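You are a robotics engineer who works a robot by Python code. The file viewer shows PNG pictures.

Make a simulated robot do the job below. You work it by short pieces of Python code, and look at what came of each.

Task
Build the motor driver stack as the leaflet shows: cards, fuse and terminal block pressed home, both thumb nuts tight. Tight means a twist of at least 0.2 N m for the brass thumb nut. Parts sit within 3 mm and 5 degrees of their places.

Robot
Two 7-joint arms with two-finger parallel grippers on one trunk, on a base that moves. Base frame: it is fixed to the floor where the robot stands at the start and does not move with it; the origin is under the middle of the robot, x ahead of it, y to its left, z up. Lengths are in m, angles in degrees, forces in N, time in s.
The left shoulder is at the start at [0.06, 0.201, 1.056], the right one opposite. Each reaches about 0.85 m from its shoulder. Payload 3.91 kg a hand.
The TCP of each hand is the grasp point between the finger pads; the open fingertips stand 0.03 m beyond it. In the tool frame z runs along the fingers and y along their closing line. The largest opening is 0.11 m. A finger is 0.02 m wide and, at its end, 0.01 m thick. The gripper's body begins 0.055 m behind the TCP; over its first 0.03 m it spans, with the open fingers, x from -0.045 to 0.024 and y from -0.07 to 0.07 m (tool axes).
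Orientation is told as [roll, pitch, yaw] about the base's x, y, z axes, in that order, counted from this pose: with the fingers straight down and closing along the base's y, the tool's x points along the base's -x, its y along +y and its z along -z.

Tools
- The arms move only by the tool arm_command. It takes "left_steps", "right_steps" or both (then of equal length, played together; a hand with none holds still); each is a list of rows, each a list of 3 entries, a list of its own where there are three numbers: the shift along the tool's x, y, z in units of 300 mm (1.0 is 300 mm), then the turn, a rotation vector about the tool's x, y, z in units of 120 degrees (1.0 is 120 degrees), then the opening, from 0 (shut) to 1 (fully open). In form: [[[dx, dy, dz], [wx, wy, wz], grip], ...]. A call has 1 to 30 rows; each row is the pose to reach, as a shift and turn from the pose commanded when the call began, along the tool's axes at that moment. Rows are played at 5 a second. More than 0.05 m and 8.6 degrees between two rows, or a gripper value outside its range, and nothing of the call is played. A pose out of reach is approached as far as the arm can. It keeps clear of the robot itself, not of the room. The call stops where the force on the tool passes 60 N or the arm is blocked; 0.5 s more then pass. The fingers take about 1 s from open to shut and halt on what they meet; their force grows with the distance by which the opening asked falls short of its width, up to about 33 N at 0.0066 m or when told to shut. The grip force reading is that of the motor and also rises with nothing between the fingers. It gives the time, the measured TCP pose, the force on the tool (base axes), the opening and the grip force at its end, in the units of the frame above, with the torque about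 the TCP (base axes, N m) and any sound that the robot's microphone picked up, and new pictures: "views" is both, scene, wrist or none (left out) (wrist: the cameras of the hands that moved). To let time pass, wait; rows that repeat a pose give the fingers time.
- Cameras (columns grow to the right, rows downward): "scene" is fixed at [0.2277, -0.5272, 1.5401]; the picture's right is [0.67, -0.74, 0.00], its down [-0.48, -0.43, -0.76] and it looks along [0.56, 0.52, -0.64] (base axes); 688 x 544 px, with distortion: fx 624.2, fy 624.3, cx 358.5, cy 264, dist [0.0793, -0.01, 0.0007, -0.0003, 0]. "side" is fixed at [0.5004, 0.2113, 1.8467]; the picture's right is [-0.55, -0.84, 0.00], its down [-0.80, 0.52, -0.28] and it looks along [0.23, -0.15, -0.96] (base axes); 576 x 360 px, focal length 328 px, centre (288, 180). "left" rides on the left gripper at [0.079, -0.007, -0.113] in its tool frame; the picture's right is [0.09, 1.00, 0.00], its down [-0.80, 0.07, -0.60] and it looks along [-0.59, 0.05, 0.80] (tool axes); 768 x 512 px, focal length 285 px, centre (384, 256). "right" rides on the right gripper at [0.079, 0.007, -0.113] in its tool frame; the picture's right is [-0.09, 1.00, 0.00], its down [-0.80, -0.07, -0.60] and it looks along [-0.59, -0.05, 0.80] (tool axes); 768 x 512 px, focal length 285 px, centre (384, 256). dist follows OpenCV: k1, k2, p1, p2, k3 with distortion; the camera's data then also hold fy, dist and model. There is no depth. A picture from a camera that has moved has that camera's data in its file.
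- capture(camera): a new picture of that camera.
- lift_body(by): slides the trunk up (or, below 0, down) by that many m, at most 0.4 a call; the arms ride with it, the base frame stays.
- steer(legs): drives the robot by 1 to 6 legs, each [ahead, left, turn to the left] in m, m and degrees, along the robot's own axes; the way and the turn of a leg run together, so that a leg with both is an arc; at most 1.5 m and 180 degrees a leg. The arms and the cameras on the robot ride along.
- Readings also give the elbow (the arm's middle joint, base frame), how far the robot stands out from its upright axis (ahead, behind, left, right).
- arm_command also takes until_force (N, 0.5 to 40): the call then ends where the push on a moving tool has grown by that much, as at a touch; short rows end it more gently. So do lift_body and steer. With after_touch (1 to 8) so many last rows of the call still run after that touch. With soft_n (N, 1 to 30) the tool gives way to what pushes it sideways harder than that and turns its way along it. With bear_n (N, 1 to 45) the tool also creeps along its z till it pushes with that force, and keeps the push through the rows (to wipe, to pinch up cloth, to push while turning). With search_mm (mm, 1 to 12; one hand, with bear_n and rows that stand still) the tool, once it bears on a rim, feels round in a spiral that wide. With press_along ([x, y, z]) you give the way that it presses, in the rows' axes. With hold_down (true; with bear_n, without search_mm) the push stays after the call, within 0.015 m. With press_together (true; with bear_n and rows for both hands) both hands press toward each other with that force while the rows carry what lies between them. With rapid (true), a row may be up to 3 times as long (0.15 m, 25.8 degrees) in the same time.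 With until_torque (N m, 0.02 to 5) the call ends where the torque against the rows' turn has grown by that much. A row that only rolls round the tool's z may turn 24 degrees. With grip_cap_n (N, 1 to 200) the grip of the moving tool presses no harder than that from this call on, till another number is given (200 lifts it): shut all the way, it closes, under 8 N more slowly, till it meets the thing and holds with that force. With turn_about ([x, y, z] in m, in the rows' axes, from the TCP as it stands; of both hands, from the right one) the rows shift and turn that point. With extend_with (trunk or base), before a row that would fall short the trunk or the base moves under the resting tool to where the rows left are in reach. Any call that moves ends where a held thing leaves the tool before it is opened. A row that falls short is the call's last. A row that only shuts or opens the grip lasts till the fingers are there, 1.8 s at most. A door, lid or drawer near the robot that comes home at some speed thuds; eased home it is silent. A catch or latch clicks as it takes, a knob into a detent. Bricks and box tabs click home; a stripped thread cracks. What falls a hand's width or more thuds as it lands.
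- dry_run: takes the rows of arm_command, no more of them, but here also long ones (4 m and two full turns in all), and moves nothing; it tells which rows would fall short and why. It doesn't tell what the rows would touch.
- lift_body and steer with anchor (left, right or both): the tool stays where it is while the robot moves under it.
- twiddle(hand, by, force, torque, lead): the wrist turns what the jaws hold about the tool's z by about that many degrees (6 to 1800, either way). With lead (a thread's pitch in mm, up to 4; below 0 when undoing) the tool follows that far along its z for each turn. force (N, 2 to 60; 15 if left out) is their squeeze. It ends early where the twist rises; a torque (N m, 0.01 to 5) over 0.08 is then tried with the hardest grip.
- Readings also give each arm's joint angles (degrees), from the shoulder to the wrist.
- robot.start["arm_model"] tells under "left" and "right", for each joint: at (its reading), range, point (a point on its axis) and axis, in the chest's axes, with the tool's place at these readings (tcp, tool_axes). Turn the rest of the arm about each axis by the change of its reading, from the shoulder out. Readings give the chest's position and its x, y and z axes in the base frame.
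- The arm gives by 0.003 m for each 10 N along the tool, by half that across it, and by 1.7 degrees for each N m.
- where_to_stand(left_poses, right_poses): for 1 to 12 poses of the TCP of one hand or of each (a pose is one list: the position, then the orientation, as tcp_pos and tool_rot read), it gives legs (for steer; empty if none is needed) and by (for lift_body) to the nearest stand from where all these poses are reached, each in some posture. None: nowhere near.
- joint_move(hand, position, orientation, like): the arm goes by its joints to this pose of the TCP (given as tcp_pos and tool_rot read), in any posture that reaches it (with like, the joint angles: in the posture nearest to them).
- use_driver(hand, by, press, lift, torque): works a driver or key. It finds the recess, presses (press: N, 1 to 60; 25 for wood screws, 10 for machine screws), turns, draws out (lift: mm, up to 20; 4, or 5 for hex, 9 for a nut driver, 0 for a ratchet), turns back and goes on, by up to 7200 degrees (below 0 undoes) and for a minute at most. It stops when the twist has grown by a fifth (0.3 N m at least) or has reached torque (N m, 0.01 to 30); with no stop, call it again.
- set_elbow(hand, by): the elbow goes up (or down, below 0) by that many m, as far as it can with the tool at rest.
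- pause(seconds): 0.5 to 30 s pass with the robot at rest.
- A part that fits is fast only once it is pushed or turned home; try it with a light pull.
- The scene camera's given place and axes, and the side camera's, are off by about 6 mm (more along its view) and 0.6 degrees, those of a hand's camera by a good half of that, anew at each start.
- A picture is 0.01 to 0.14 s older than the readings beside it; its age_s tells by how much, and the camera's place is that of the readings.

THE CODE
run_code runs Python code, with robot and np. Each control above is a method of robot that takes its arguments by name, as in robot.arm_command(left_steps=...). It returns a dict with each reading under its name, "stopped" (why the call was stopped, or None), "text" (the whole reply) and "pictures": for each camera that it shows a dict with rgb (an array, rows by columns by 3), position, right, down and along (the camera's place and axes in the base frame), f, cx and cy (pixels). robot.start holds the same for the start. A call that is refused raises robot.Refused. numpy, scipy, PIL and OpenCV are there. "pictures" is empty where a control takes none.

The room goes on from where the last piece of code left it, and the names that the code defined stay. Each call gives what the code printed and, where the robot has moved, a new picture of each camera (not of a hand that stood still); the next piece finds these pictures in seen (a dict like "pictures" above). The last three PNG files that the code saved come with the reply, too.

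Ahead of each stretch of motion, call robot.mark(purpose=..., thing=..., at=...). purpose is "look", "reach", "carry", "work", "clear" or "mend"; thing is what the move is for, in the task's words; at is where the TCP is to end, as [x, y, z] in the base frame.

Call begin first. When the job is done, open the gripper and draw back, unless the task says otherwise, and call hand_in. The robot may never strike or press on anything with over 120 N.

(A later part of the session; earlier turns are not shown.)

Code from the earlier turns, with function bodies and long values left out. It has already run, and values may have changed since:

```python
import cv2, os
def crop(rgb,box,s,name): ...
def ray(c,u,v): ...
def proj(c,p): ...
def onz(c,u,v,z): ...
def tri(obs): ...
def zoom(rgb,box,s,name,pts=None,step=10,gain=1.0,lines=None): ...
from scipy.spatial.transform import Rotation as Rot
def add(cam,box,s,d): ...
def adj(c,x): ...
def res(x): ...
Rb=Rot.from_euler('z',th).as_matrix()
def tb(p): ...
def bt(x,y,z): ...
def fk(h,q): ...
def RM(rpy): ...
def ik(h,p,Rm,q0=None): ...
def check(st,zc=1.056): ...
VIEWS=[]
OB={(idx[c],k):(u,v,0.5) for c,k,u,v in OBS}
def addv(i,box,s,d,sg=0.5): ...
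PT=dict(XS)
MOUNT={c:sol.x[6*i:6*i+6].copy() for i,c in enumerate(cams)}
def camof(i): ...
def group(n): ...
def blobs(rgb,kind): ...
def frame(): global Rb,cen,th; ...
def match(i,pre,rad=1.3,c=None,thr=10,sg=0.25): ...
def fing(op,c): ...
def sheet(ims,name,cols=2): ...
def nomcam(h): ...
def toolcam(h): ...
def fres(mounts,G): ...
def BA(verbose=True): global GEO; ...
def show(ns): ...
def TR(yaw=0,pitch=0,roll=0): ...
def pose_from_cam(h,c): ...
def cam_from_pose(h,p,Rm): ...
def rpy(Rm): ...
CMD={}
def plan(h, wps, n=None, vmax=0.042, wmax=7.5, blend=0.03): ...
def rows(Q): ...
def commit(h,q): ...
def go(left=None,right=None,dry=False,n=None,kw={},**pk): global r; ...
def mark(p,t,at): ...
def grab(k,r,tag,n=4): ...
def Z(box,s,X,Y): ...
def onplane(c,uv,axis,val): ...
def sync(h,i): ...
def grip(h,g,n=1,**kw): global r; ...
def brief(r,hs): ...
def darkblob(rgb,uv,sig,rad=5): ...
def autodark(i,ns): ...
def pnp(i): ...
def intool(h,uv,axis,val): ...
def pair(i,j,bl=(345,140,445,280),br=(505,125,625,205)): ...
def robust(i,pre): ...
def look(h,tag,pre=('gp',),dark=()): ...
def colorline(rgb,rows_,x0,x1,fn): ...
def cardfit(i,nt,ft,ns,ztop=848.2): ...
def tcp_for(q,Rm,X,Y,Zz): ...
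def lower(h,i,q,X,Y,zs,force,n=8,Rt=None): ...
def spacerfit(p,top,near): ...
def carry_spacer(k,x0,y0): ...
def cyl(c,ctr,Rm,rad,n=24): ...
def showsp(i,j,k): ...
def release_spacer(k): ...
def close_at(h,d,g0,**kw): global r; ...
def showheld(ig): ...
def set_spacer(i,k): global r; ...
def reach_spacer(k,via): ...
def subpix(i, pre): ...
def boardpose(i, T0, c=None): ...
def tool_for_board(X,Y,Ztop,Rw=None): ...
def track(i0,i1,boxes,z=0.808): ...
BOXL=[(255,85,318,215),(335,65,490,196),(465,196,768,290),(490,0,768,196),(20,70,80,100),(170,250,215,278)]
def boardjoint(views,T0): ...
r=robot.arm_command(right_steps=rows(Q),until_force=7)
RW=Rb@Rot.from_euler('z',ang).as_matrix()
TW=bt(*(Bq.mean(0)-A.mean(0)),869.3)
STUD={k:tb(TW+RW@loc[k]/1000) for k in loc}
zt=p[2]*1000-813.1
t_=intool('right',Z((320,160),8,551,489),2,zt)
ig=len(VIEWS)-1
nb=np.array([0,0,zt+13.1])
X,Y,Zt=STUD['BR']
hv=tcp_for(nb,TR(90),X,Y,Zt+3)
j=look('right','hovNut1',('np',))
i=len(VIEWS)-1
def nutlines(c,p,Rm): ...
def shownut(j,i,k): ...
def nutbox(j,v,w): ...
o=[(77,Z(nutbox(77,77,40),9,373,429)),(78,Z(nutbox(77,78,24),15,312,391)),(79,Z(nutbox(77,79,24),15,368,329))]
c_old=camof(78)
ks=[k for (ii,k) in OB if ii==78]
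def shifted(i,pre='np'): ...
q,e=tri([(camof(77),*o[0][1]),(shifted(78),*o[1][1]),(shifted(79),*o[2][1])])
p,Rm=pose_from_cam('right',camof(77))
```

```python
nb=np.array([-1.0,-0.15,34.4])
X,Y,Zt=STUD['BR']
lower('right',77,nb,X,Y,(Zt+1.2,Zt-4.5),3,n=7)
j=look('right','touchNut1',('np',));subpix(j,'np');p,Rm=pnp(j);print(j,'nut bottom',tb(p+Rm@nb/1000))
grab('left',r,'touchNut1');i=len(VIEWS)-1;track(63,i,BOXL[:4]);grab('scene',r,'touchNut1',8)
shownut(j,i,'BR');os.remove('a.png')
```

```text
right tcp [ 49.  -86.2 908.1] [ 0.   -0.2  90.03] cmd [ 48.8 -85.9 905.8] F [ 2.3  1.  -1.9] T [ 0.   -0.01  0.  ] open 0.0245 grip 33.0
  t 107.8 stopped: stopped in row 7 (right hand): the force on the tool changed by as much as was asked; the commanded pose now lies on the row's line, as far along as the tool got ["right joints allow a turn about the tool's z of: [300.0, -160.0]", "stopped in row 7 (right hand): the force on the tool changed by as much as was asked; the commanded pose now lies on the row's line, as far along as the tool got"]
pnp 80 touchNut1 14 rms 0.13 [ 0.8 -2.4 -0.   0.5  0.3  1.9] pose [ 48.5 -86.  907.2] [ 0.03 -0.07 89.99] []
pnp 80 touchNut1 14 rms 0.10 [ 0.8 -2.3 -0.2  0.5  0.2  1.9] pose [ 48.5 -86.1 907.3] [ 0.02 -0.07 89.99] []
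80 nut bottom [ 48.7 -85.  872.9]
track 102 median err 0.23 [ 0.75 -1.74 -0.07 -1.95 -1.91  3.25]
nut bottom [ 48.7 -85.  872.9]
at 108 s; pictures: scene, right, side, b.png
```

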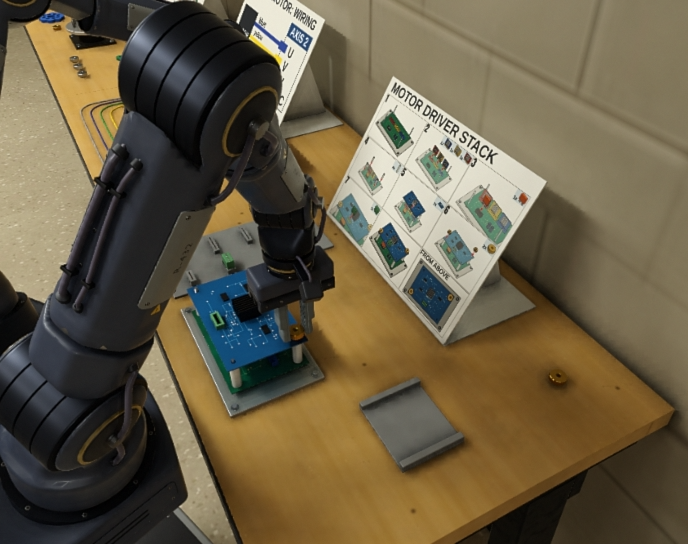

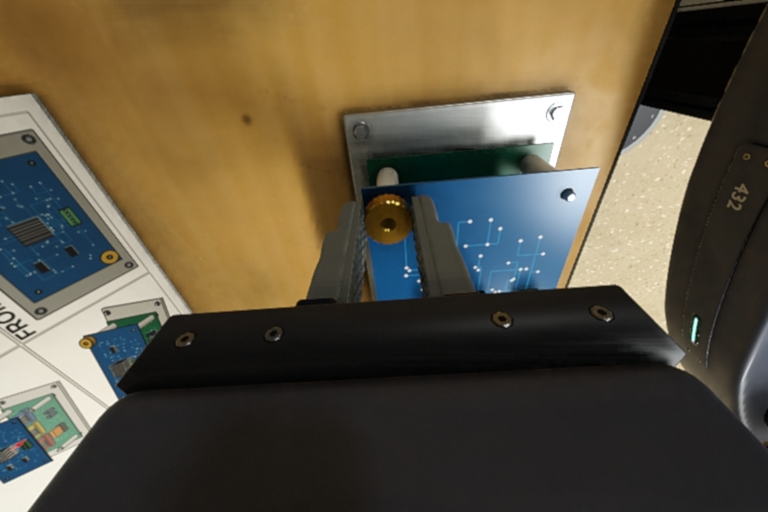

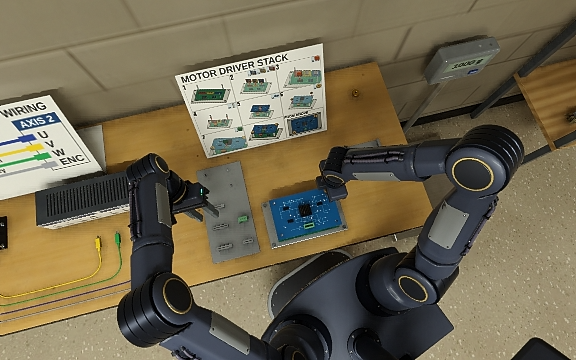

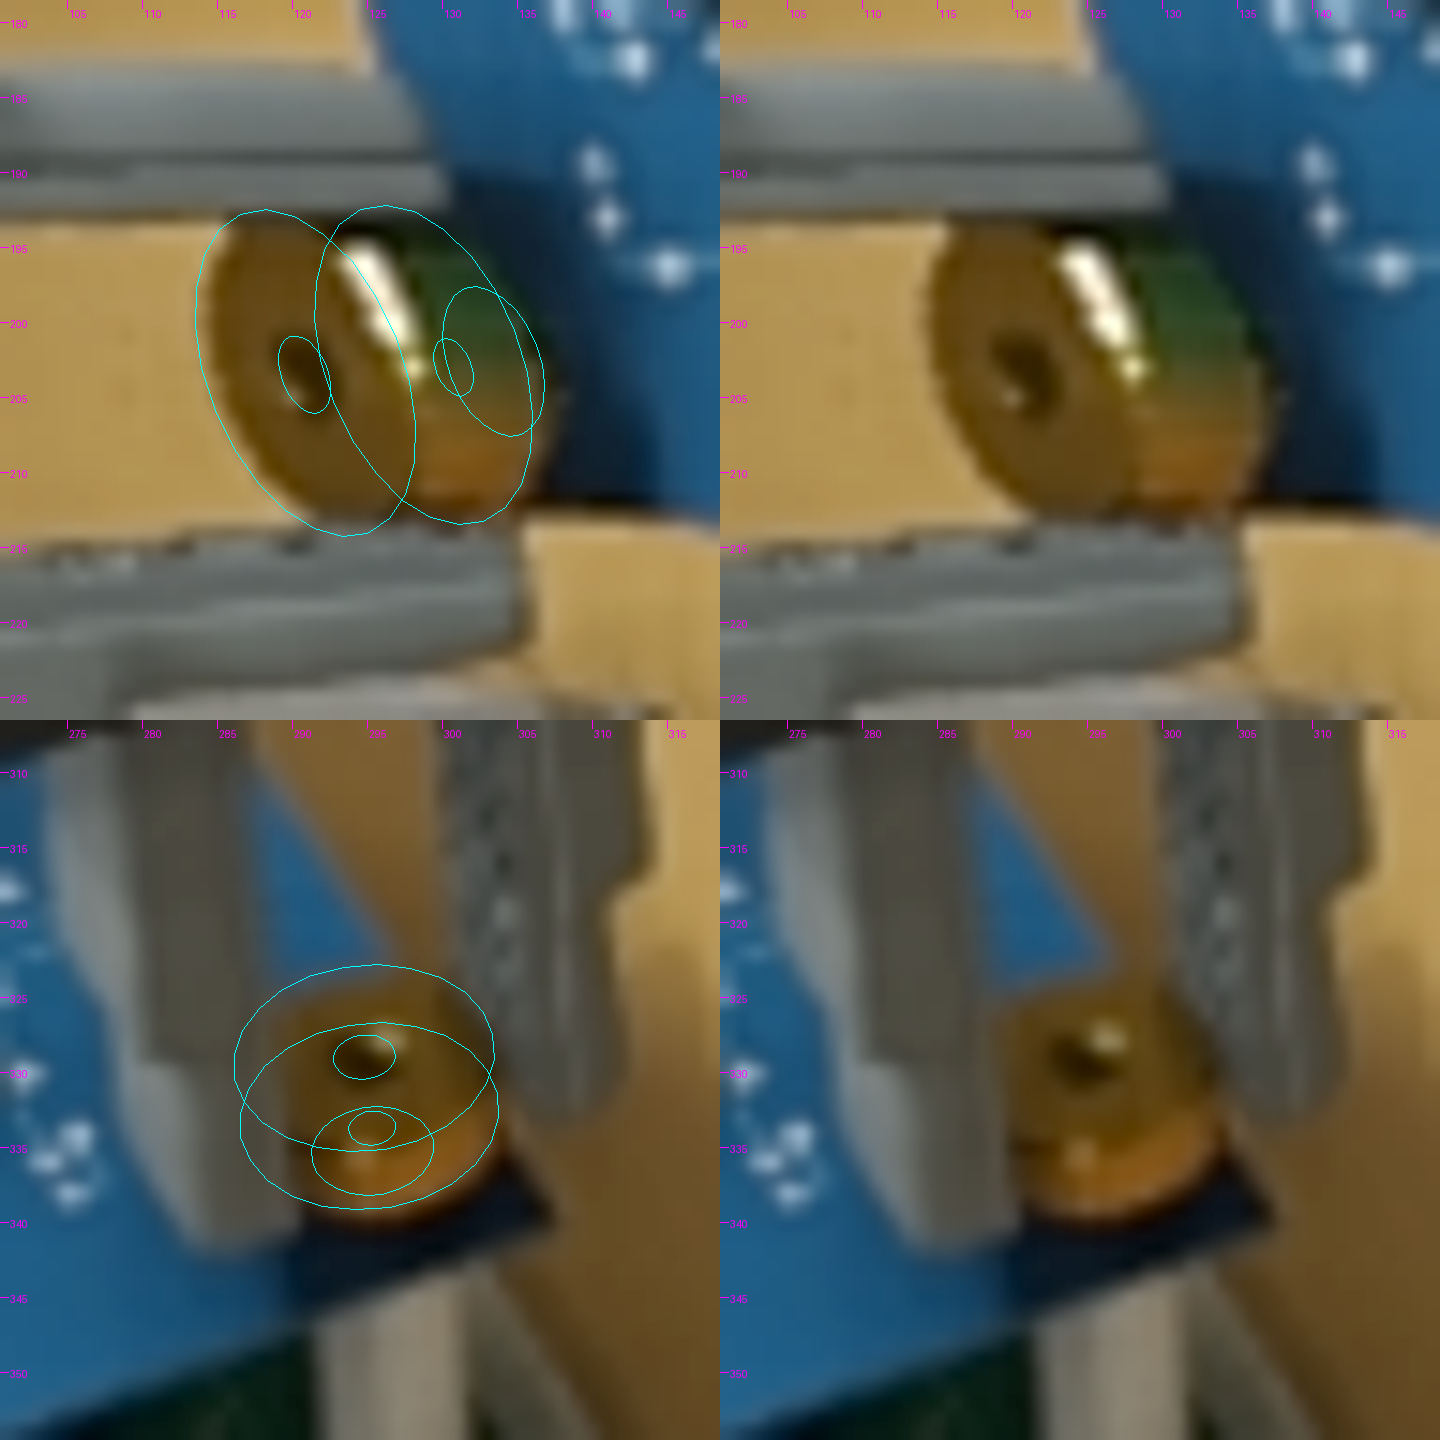

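```python
p,Rm=pose_from_cam('right',camof(80));CMD['right'][0]=p;CMD['right'][1]=Rm
mark('work','thumb nut',p-[0,0,.004])
def stroke(h,q,ang,dz,n,**kw):
    global r
    q=np.array(q)/1000;Q=[]
    for k in range(1,n+1):
        a=np.radians(ang)*k/n;Rz=Rot.from_rotvec([0,0,a]).as_matrix()
        Q.append(np.r_[q-Rz@q+[0,0,dz(k/n)/1000],0,0,a,0])
    Q=np.array(Q);r=robot.arm_command(**{h+'_steps':rows(Q)},**kw);commit(h,Q[-1]);brief(r,[h]);print(r[h+'_joint angles'])
stroke('right',nb,200,lambda s:1.2+0.5*s,10,until_torque=0.12)
j=look('right','stroke1',('np',));subpix(j,'np');p,Rm=pnp(j);print(j,'nut bottom',tb(p+Rm@nb/1000))
```

```text
right tcp [ 49.1 -84.1 906.1] [  -0.1     0.   -110.07] cmd [ 49.2 -84.2 905.6] F [-2.3 -0.1  2. ] T [0.05 0.01 0.01] open 0.0245 grip 32.8
  t 110.1 stopped: None ["right joints allow a turn about the tool's z of: [90.0, -360.0]"]
[-46.3, 34.3, -46.1, 121.2, 7.2, 35.5, 128.3]
pnp 83 stroke1 15 rms 0.40 [  0.5   0.4   2.1  -0.3   0.8 -12.2] pose [ 48.3 -85.4 905.2] [  -0.49    0.24 -109.5 ] [('np105', [1.2, 0.6])]
pnp 83 stroke1 15 rms 0.72 [  0.7   0.3   1.7  -0.6   1.2 -12.6] pose [ 48.6 -85.2 905.6] [  -0.49    0.23 -109.47] [('np104', [-1.4, -0.6]), ('np105', [2.4, 2.4])]
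83 nut bottom [ 47.9 -85.9 871.1]
at 110 s; pictures: scene, right, side
```

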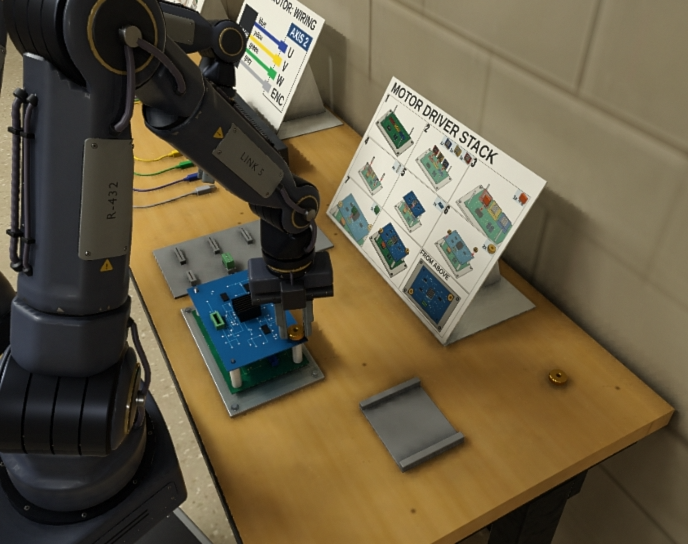

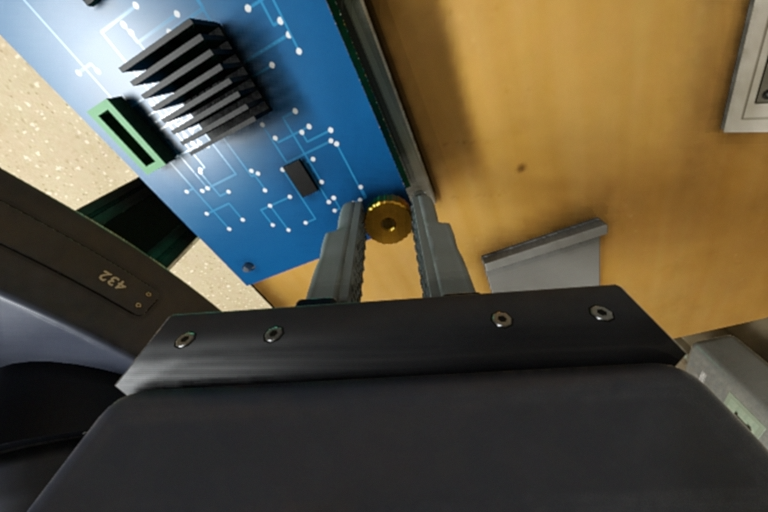

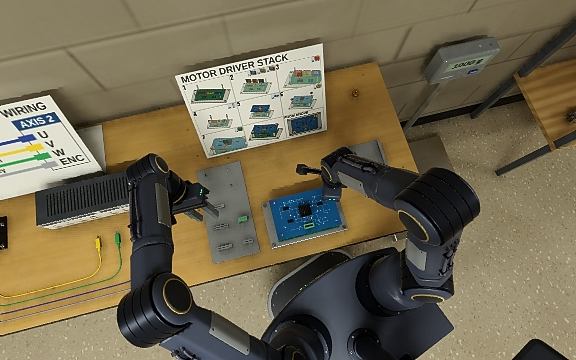

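```python
def fitnp(j):
    v=VIEWS[j];ks=[k for k in PT if k.startswith('np')];X=np.array([PT[k] for k in ks])
    if 'B' not in v: v['B']=blobs(v['rgb'],'g')
    B=v['B'];B=B[B[:,2]>12]
    from scipy.spatial import cKDTree
    T=cKDTree(B[:,:2]);best=(-1,0);rng=np.random.default_rng(0)
    for k in range(4000):
        d=rng.normal(size=6)*np.array([1.5,1.5,1.5,2.5,2.5,2.5])/1000
        s=np.exp(-T.query(proj(adj(v['c'],MOUNT[v['cam']]+d),X))[0]**2/3).sum()
        if s>best[0]: best=(s,d)
    v['d']=best[1]
    import io,contextlib
    with contextlib.redirect_stdout(io.StringIO()):
        for rad in(2.5,1.5): match(j,'np',rad);pnp(j)
    match(j,'np',1.0);return pnp(j)
p,Rm=fitnp(83);print('nut bottom',tb(p+Rm@nb/1000))
zoom(VIEWS[83]['rgb'],(60,0,440,290),4,'a.png',pts=proj(camof(83),[PT[k] for k in PT if k.startswith('np')]+[bt(*STUD['FR'])]))
```

```text
pnp 83 stroke1 16 rms 0.26 [  0.5   0.2   1.1   0.    3.9 -15.9] pose [ 49.  -84.8 906. ] [  -0.48    0.26 -109.23] []
nut bottom [ 48.3 -85.5 871.6]
at 110 s; pictures: a.png
```

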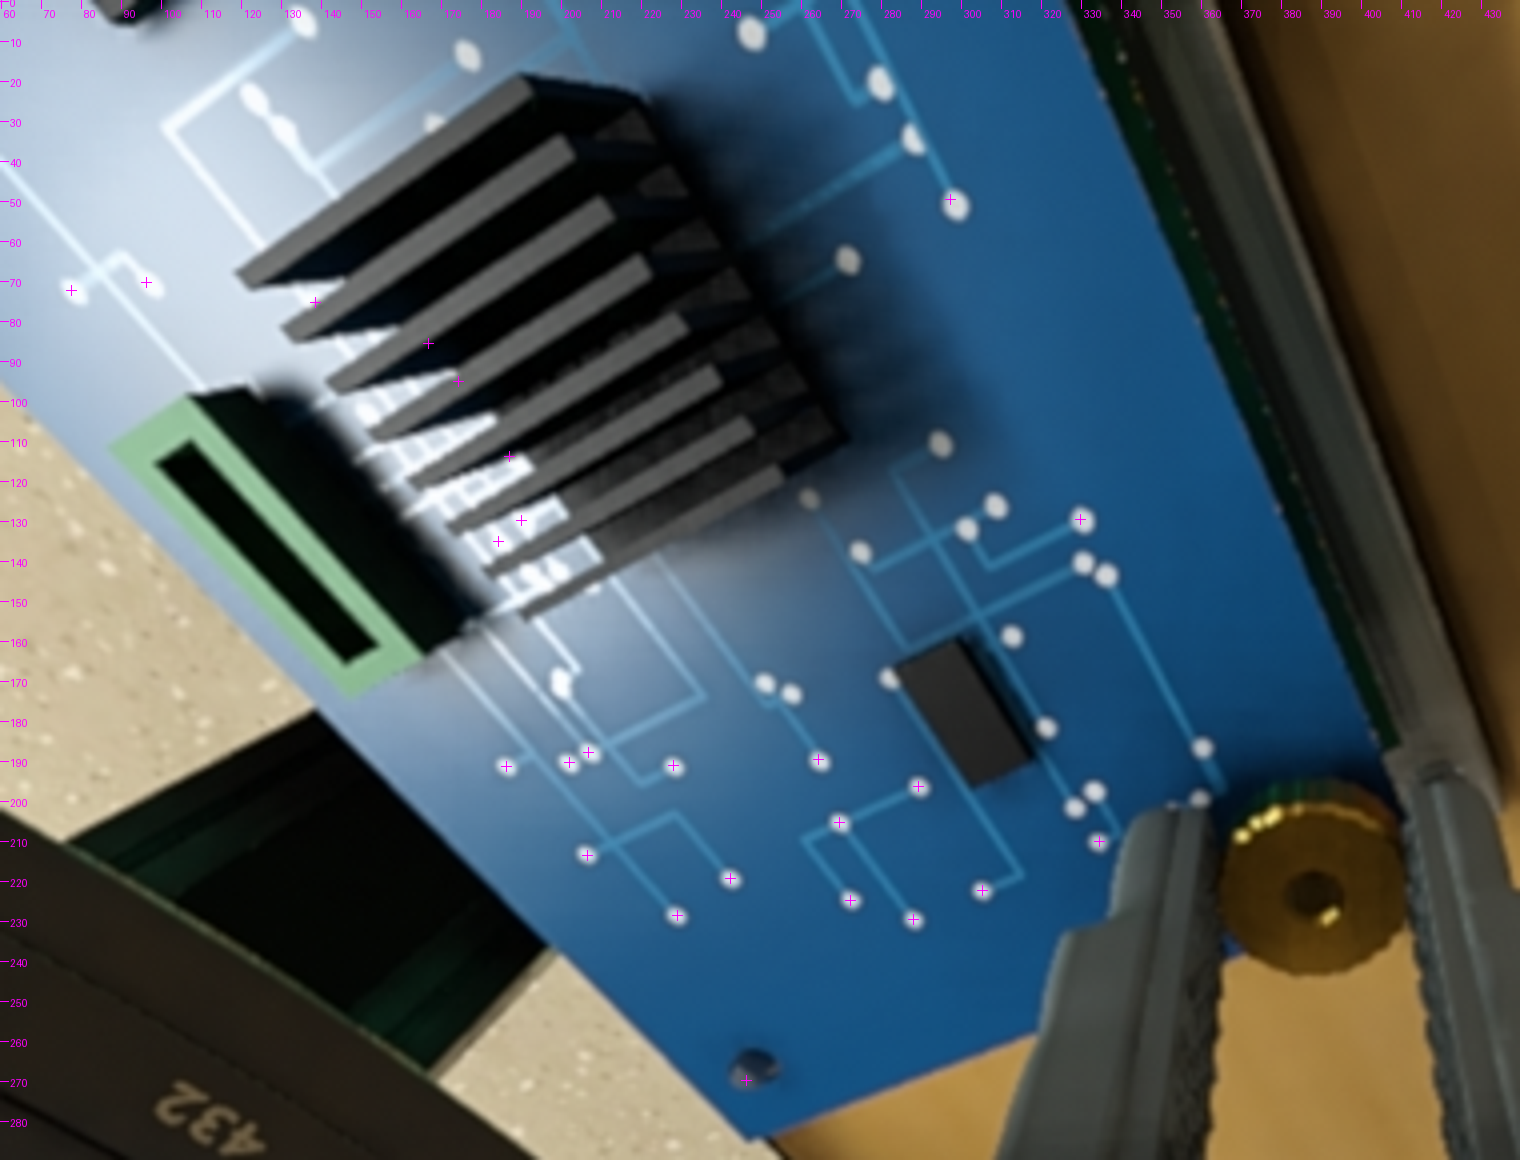

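```python
def goback(h,d,ang,n,g):
    global r
    d=CMD[h][1].T@(Rb@np.array(d)/1000)
    Q=np.array([np.r_[0,0,0,0,0,0,g]]+[np.r_[d*k/n,0,0,-np.radians(ang)*k/n,g] for k in range(1,n+1)])
    r=robot.arm_command(**{h+'_steps':rows(Q)});commit(h,Q[-1]);brief(r,[h])
goback('right',[-0.4,-0.7,0.3],160,8,0.3)
r=robot.twiddle(hand='right',by=1800,force=15,torque=0.3,lead=0.8)
print(r['text'])
```

```text
right tcp [ 47.6 -84.4 906.4] [-0.3   0.   49.93] cmd [ 48.8 -84.9 905.9] F [ 0.5 -0.5 -0.7] T [-0.01 -0.01 -0.02] open 0.033 grip 0.1
  t 112.8 stopped: None ["right joints allow a turn about the tool's z of: [260.0, -200.0]"]
t: 173.8
left_tcp_pos: [0.7558, 0.3131, 0.9752]
left_tool_rot: [-22.2, 17.9, -31.2]
left_contact_force: [-0.7, 0.0, -0.8]
left_mean force: [0.21, -0.39, 0.24]
left_wrist_torque: [-0.04, -0.02, -0.03]
left_opening: 0.0409
left_finger_force: 0.1
left_joint angles: [-2.1, 45.8, 1.8, 70.8, -7.6, 90.1, -17.6]
left_elbow: [0.5673, 0.416, 1.2804]
right_tcp_pos: [0.6378, -0.0261, 0.9035]
right_tool_rot: [0.2, 0.4, 159.2]
right_contact_force: [-0.6, -0.2, -1.1]
right_mean force: [0.26, -0.93, -0.57]
right_wrist_torque: [0.0, 0.0, -0.03]
right_opening: 0.0384
right_finger_force: 0.1
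right_joint angles: [-61.7, 52.4, -70.9, 121.8, 43.1, 44.0, 168.0]
right_elbow: [0.4485, 0.0928, 1.3308]
trunk travel left (down, up): [-0.501, 0.089]
robot x, y, heading: [0.2618, 0.1399, 0.2]
stands out: [0.637, 0.287, 0.341, 0.295]
chest position: [0.2652, 0.1439, 1.0577]
chest axes: [[1.0, 0.0, -0.0021], [0.0, 1.0, -0.0005], [0.0021, 0.0005, 1.0]]
fingers rolled: 1130.0
strokes: 7
at 174 s; pictures: scene, right, side
```

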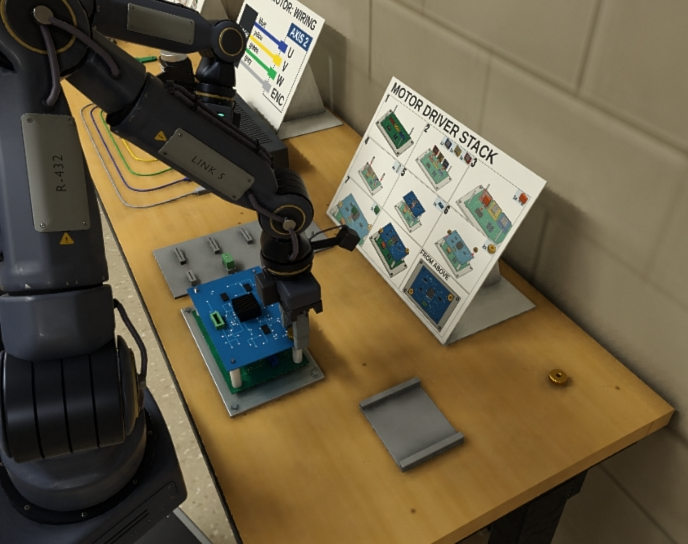

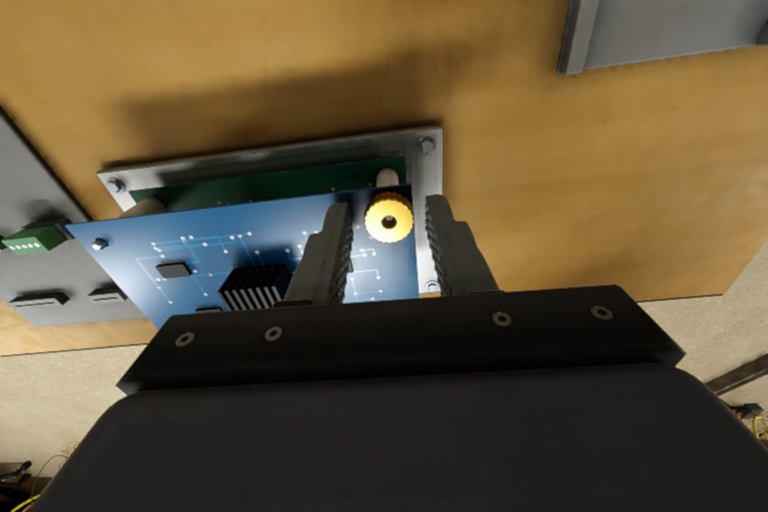

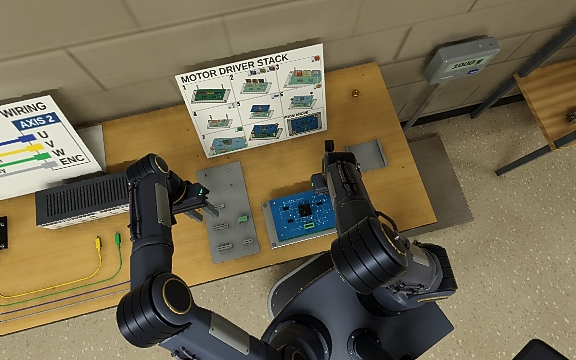

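```python
print({k:r[k] for k in r if not k.startswith(('left_','right_','chest','text','pict'))})
grab('right',r,'tw1');j=len(VIEWS)-1;p,Rm=fitnp(j)
grab('left',r,'tw1');i=len(VIEWS)-1;track(63,i,BOXL[:4]);grab('scene',r,'tw1',8);print(j,i)
def nutview(j,i,k,ztop):
    ims=[];q=bt(*STUD[k][:2],ztop)
    for v,s,w in((j,9,36),(i,14,23),(i+1,14,23)):
        c=camof(v);u,vv=proj(c,q)[0]
        ims.append(zoom(VIEWS[v]['rgb'],(u-w,vv-w,u+w,vv+w),s,None,gain=1.2,step=5,lines=[cyl(c,q,np.eye(3),12.4),cyl(c,q,np.eye(3),3.6)]))
    sheet(ims,'a.png',3)
nutview(j,i,'BR',882.4)
```

```text
{'stopped': None, 't': 173.8, 'trunk travel left (down, up)': [-0.501, 0.089], 'robot x, y, heading': [0.2618, 0.1399, 0.2], 'stands out': [0.637, 0.287, 0.341, 0.295], 'fingers rolled': 1130.0, 'strokes': 7}
pnp 84 tw1 12 rms 0.25 [ 2.  -0.2  0.5  0.3 -0.5  0.6] pose [ 48.3 -84.9 903.3] [  0.03   0.32 178.11] []
track 103 median err 0.29 [ 1.49 -2.81 -0.44 -4.81 -3.36  3.84]
84 85
at 174 s; pictures: a.png
```

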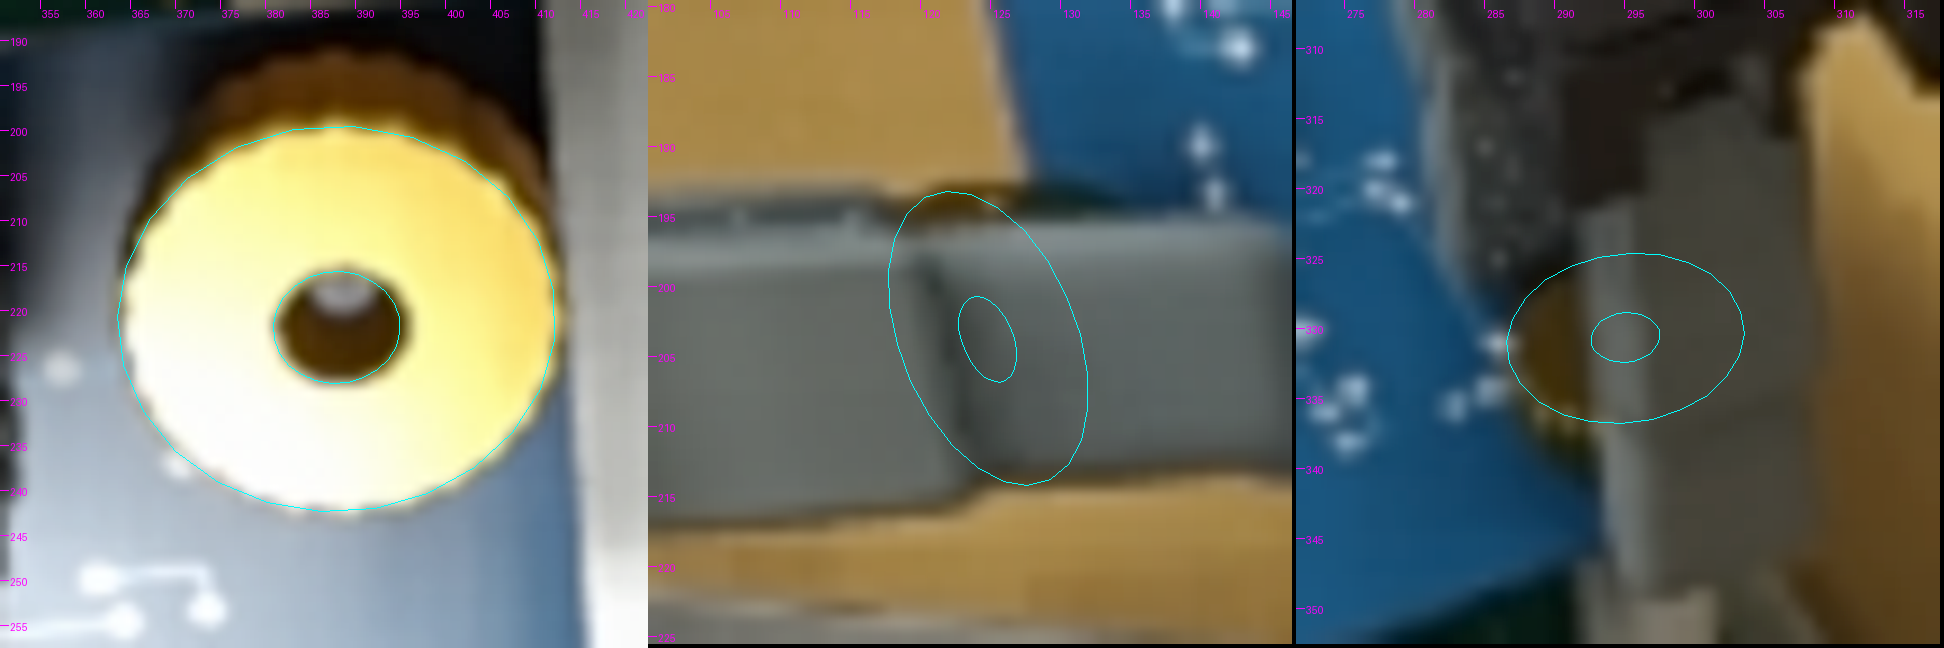

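```python
sync('right',84);CMD['right'][2]=0.35
def windback(h,d,ang,n,g):
    global r
    d=CMD[h][1].T@(Rb@np.array(d)/1000)
    Q=np.array([np.r_[d*k/n,0,0,-np.radians(ang)*k/n,g] for k in range(1,n+1)])
    r=robot.arm_command(**{h+'_steps':rows(Q)});commit(h,Q[-1]);brief(r,[h]);print(r[h+'_joint angles'])
windback('right',[0.2,0,0],230,10,0.31)
r=robot.twiddle(hand='right',by=720,force=15,torque=0.3,lead=0.8)
brief(r,['right']);print(r['right_joint angles'])
```

```text
sync right true [ 48.3 -84.9 903.3] [  0.03   0.32 178.11] cmd was [ 48.8 -84.9 905.9] [ 0.06 -0.04 49.99]
right tcp [ 47.8 -83.5 904.3] [-0.3  -0.3  48.53] cmd [ 48.5 -84.9 903.3] F [ 0.3 -0.3  0. ] T [ 0.01 -0.04  0.01] open 0.0346 grip 0.0
  t 176.3 stopped: None ["right joints allow a turn about the tool's z of: [250.0, -200.0]"]
[-23.8, 27.4, -17.8, 121.8, -20.7, 36.0, -4.6]
right tcp [ 50.  -84.1 904.6] [ -0.4   -0.4  -33.47] cmd [ 48.5 -84.9 903.3] F [ 0.4 -0.2 -0.2] T [-0.02 -0.03 -0.05] open 0.0396 grip 0.0
  t 203.2 stopped: it turns too hard, or the strokes slip, at about 0.27 N m ['fingers rolled: 243.0', 'strokes: 4', 'stopped: it turns too hard, or the strokes slip, at about 0.27 N m']
[-40.5, 32.1, -38.4, 121.3, -2.2, 34.8, 60.5]
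at 203 s; pictures: scene, right, side
```

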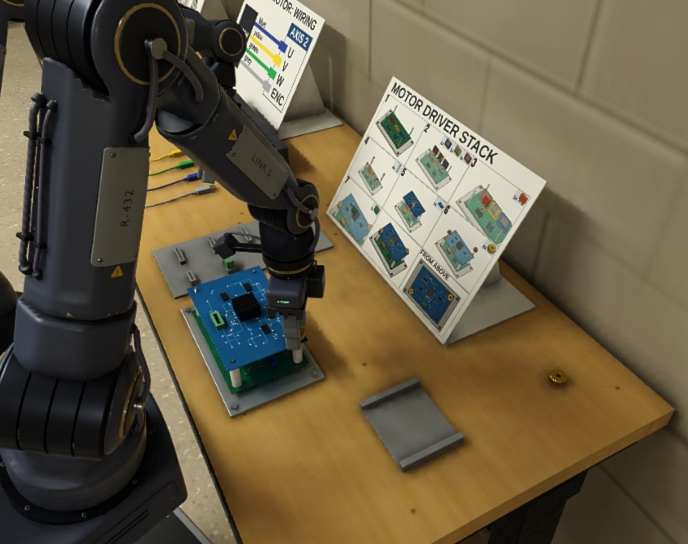

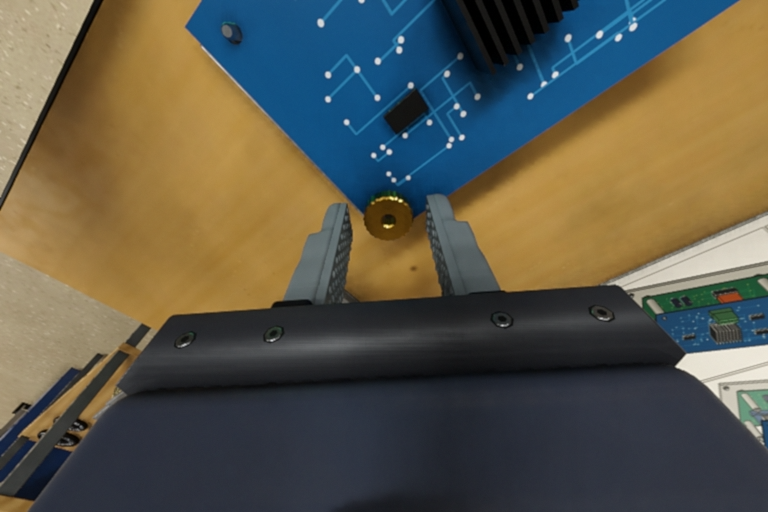

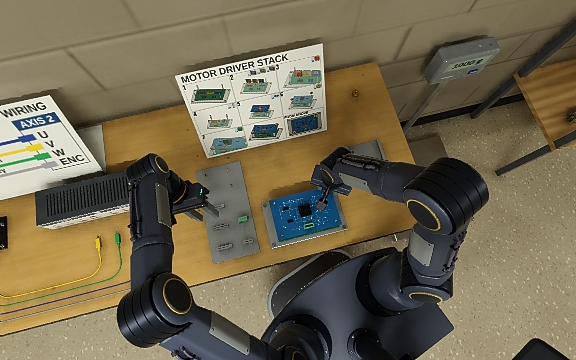

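```python
grab('right',r,'tw2');j=len(VIEWS)-1;p,Rm=fitnp(j)
grab('left',r,'tw2');i=len(VIEWS)-1;track(63,i,BOXL[:4]);grab('scene',r,'tw2',8);print(j,i)
nutview(j,i,'BR',882.4)
print('table back corner',tb(onz(camof(4),674,412,0.8)),tb(onz(camof(5),375,62,0.8)),'leaflet stand',tb(onz(camof(4),535,307,0.803)),'elbow',tb(r['right_elbow']))
sync('right',j);CMD['right'][2]=0.36
x,y,_=tb(PT['nut2'])
W2=[(bt(48.9,-84.9,935),TR(-30),0.36),(bt(200,-250,925),TR(-15),0.36),(bt(x-15,y,895),TR(0),0.36),(bt(x,y,880),TR(0),0.36),(bt(x,y,834),TR(0),0.36)]
go(right=W2,dry=True,blend=0.04)
```

```text
pnp 87 tw2 9 rms 0.44 [-0.1  0.   0.1 -0.3 -0.5  0.3] pose [ 49.1 -85.6 904.4] [ -0.46  -0.46 -33.43] []
track 101 median err 0.24 [ 1.   -2.69 -0.3  -4.54 -2.53  4.01]
87 88
table back corner [ 488.6 -413.6  800. ] [ 490.5 -405.3  800. ] leaflet stand [ 459.5 -155.9  803. ] elbow [-111.8 -165.2 1365.6]
sync right true [ 49.1 -85.6 904.4] [ -0.46  -0.46 -33.43] cmd was [ 48.5 -84.9 903.3] [-0.27 -0.18 48.11]
14 every row is in reach
at 203 s; pictures: scene, side, a.png
```

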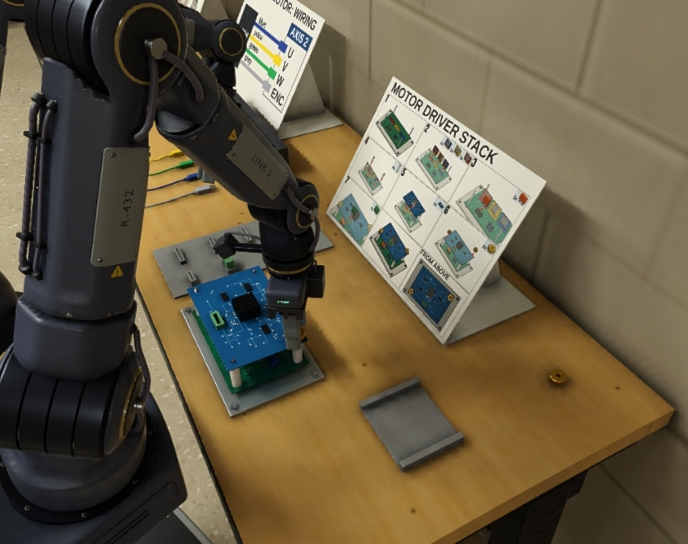

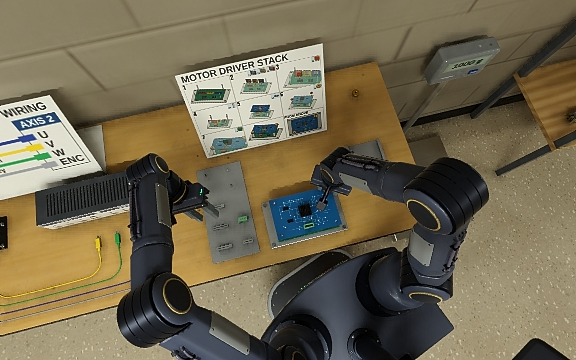

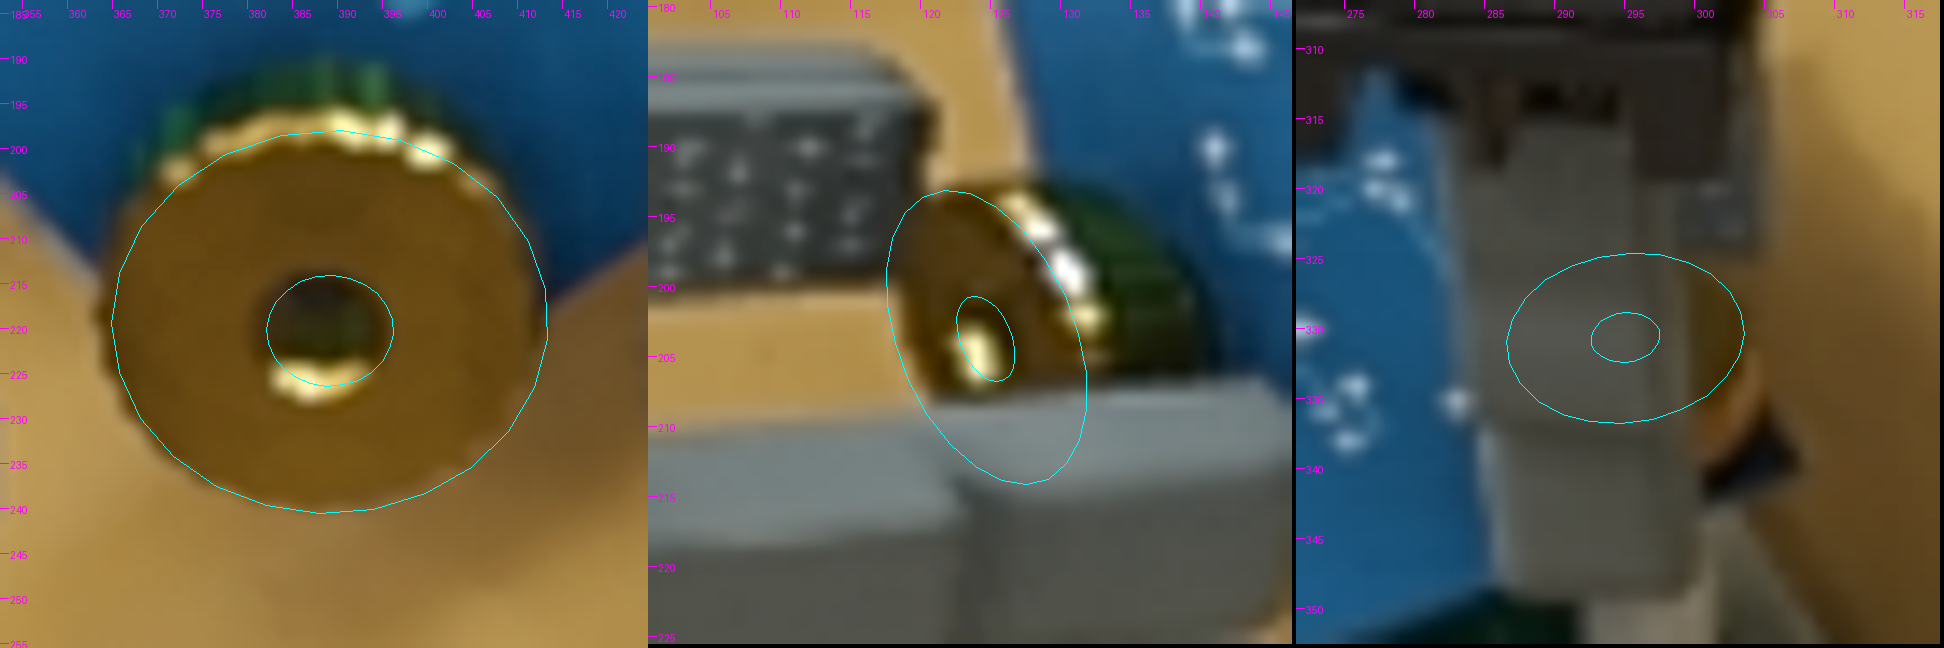

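```python
mark('reach','thumb nut',bt(x,y,834))
go(right=W2,blend=0.04,vmax=0.038)
print(r['right_joint angles'],r['chest position'])
grab('right',r,'atNut2');j=len(VIEWS)-1
grab('left',r,'atNut2');i=len(VIEWS)-1;track(63,i,BOXL[:4]);grab('scene',r,'atNut2',8);print(j,i)
TJ=boardjoint([i,i+1],(TW,RW))
sheet([zoom(VIEWS[j]['rgb'],(335,170,445,270),8,None,gain=1.2,step=5,pts=proj(camof(j),[PT['nut2']])),zoom(VIEWS[i+1]['rgb'],(525,340,595,400),12,None,gain=1.2,step=5)],'a.png')
nutview(j,i,'BR',882.4) if False else None
```

```text
right tcp [ 383.1 -289.6  834.7] [ 0.2  -0.2   0.33] cmd [ 382.4 -292.9  834. ] F [-1.1  0.9  0.4] T [-0.01 -0.   -0.01] open 0.0396 grip 0.1
  t 207.6 stopped: None ["right joints allow a turn about the tool's z of: [190.0, -170.0]"]
[19.1, 68.0, -21.6, 33.0, 2.4, 71.1, -7.9] [0.2671, 0.1417, 1.0574]
track 102 median err 0.23 [ 0.06 -1.95 -0.04 -2.9  -1.2   3.53]
90 91
board pads 29 rms 0.20
board pads 2 rms 0.00
joint [  0.5   2.6 871.1] [ 0.5  -0.04 -0.05] rms 0.51
at 208 s; pictures: scene, right, side, a.png
```

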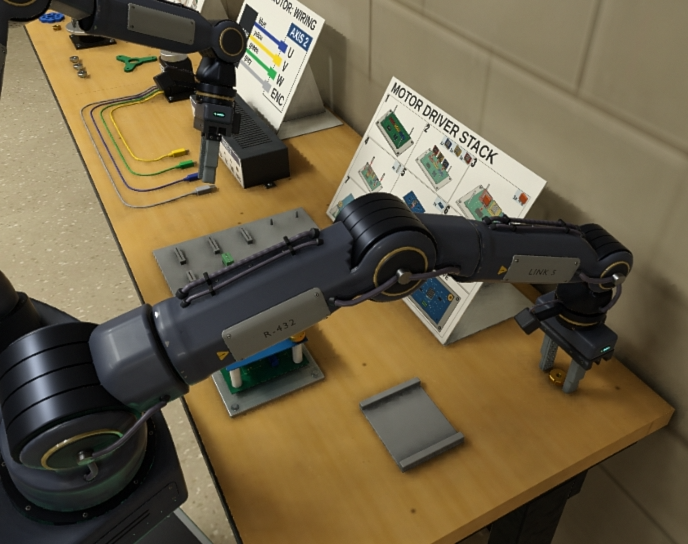

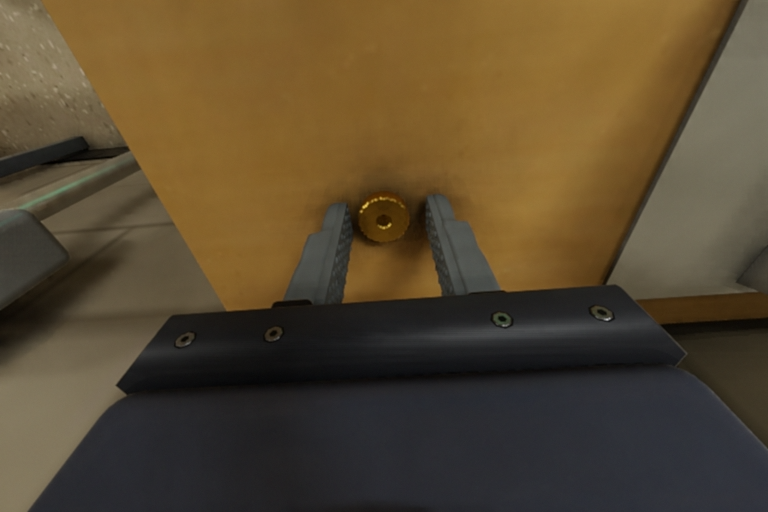

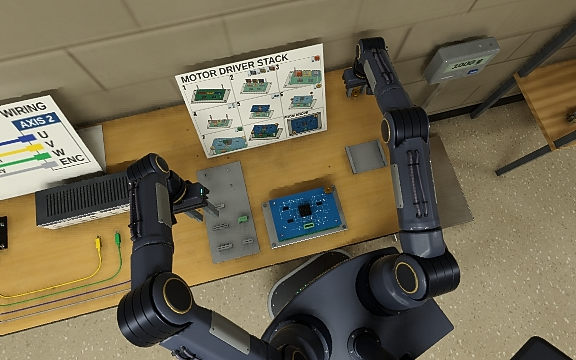

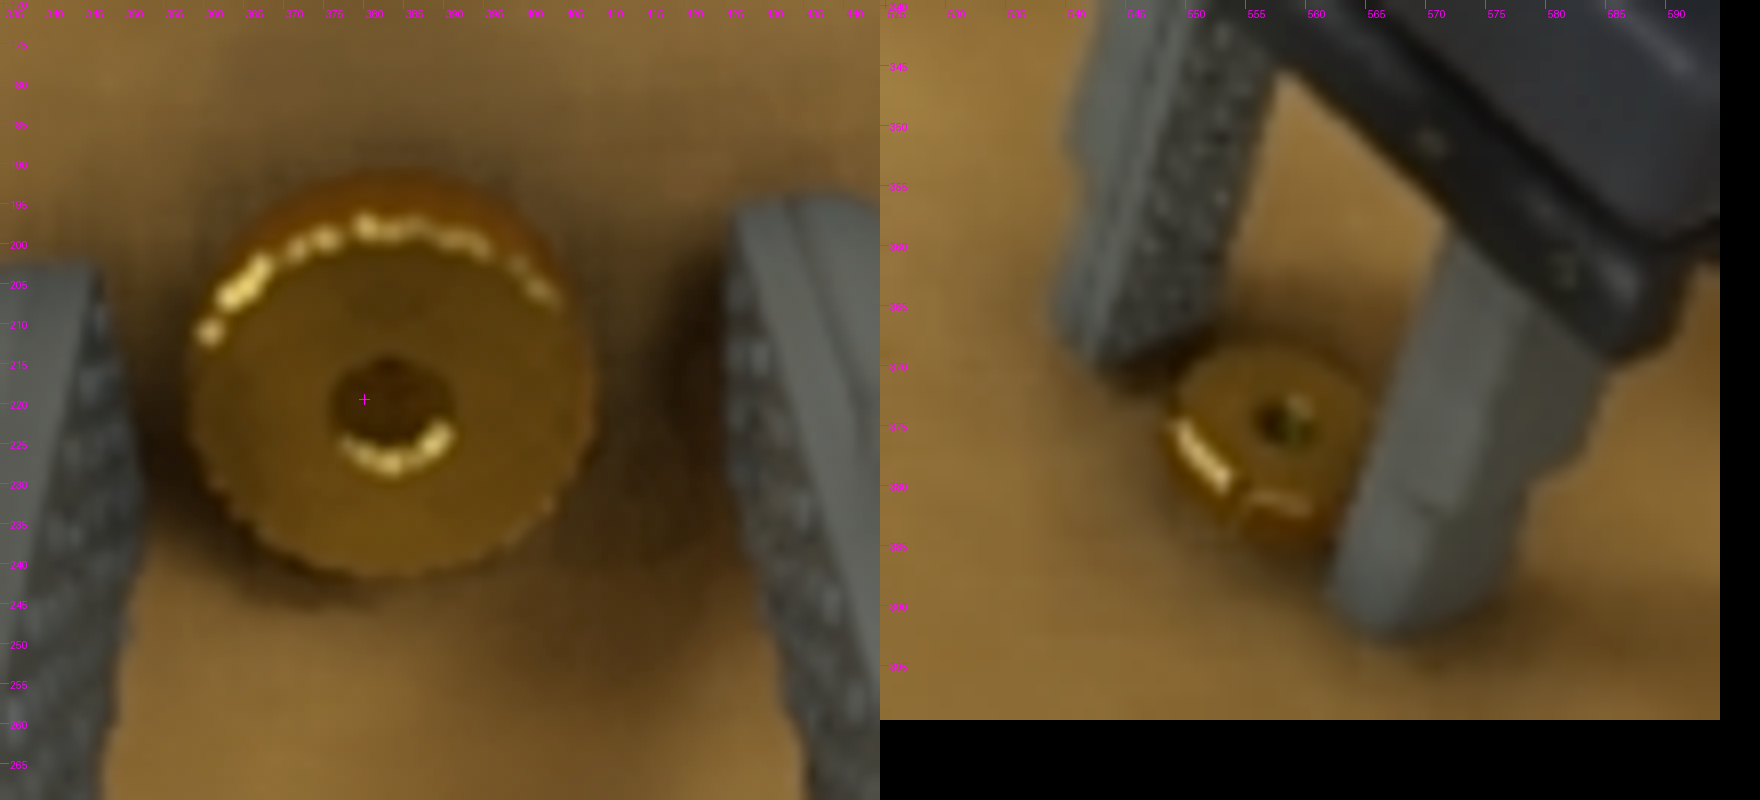

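```python
t_=intool('right',Z((335,170),8,392,411),2,21.5);print(t_)
CMD['right'][0]=bt(383.0,-290.8,834.5);CMD['right'][1]=TR(0.2,-0.2,0.2)
close_at('right',[t_[0]*0.8,t_[1],0],0.32)
grab('right',r,'gripNut2');ig=len(VIEWS)-1
nb=np.array([0,-0.15,34.5])
X,Y,Zt=STUD['FL'];hv=tcp_for(nb,TR(90),X,Y,Zt+3.5)
mark('carry','thumb nut',hv-[0,0,.006])
go(right=[(bt(380,-293,880),TR(3),0),(bt(220,-250,940),TR(25),0),(bt(20,-20,950),TR(68),0),(bt(X+3,Y-5,940),TR(86),0),(bt(X,Y,928),TR(90),0),(hv,TR(90),0)],blend=0.024,vmax=0.04)
grab('right',r,'hovNut2');j=len(VIEWS)-1;p,Rm=fitnp(j);print(ig,j,r['right_joint angles'])
grab('left',r,'hovNut2');i=len(VIEWS)-1;track(63,i,BOXL[:4]);grab('scene',r,'hovNut2',8)
shownut(j,i,'FL')
```

```text
[ 0.9 -2.2 21.5]
right tcp [ 382.1 -293.7  834.1] [ 0.2  -0.1   0.33] cmd [ 382.3 -293.   834.5] F [ 0.  -0.1  1.2] T [ 0.02 -0.02  0.  ] open 0.024 grip 33.3
  t 208.4 stopped: None ["right joints allow a turn about the tool's z of: [190.0, -170.0]"]
right tcp [-50.2  84.9 913.6] [ 0.6   0.2  90.13] cmd [-49.4  85.1 913.9] F [ 0.2 -0.2 -0.4] T [0.02 0.02 0.  ] open 0.024 grip 33.5
  t 213.5 stopped: None ["right joints allow a turn about the tool's z of: [260.0, -190.0]"]
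pnp 94 hovNut2 12 rms 0.32 [-0.4 -0.9 -1.8  0.   0.   1.3] pose [-49.3  84.3 913.5] [ 0.66  0.13 90.01] []
93 94 [-40.0, 40.2, -0.2, 112.5, -22.0, 43.0, -12.9]
track 101 median err 0.28 [ 1.69 -3.44 -0.78 -6.91 -4.16  4.32]
nut bottom [-49.5  84.2 879. ]
at 213 s; pictures: scene, right, side, a.png, b.png
```

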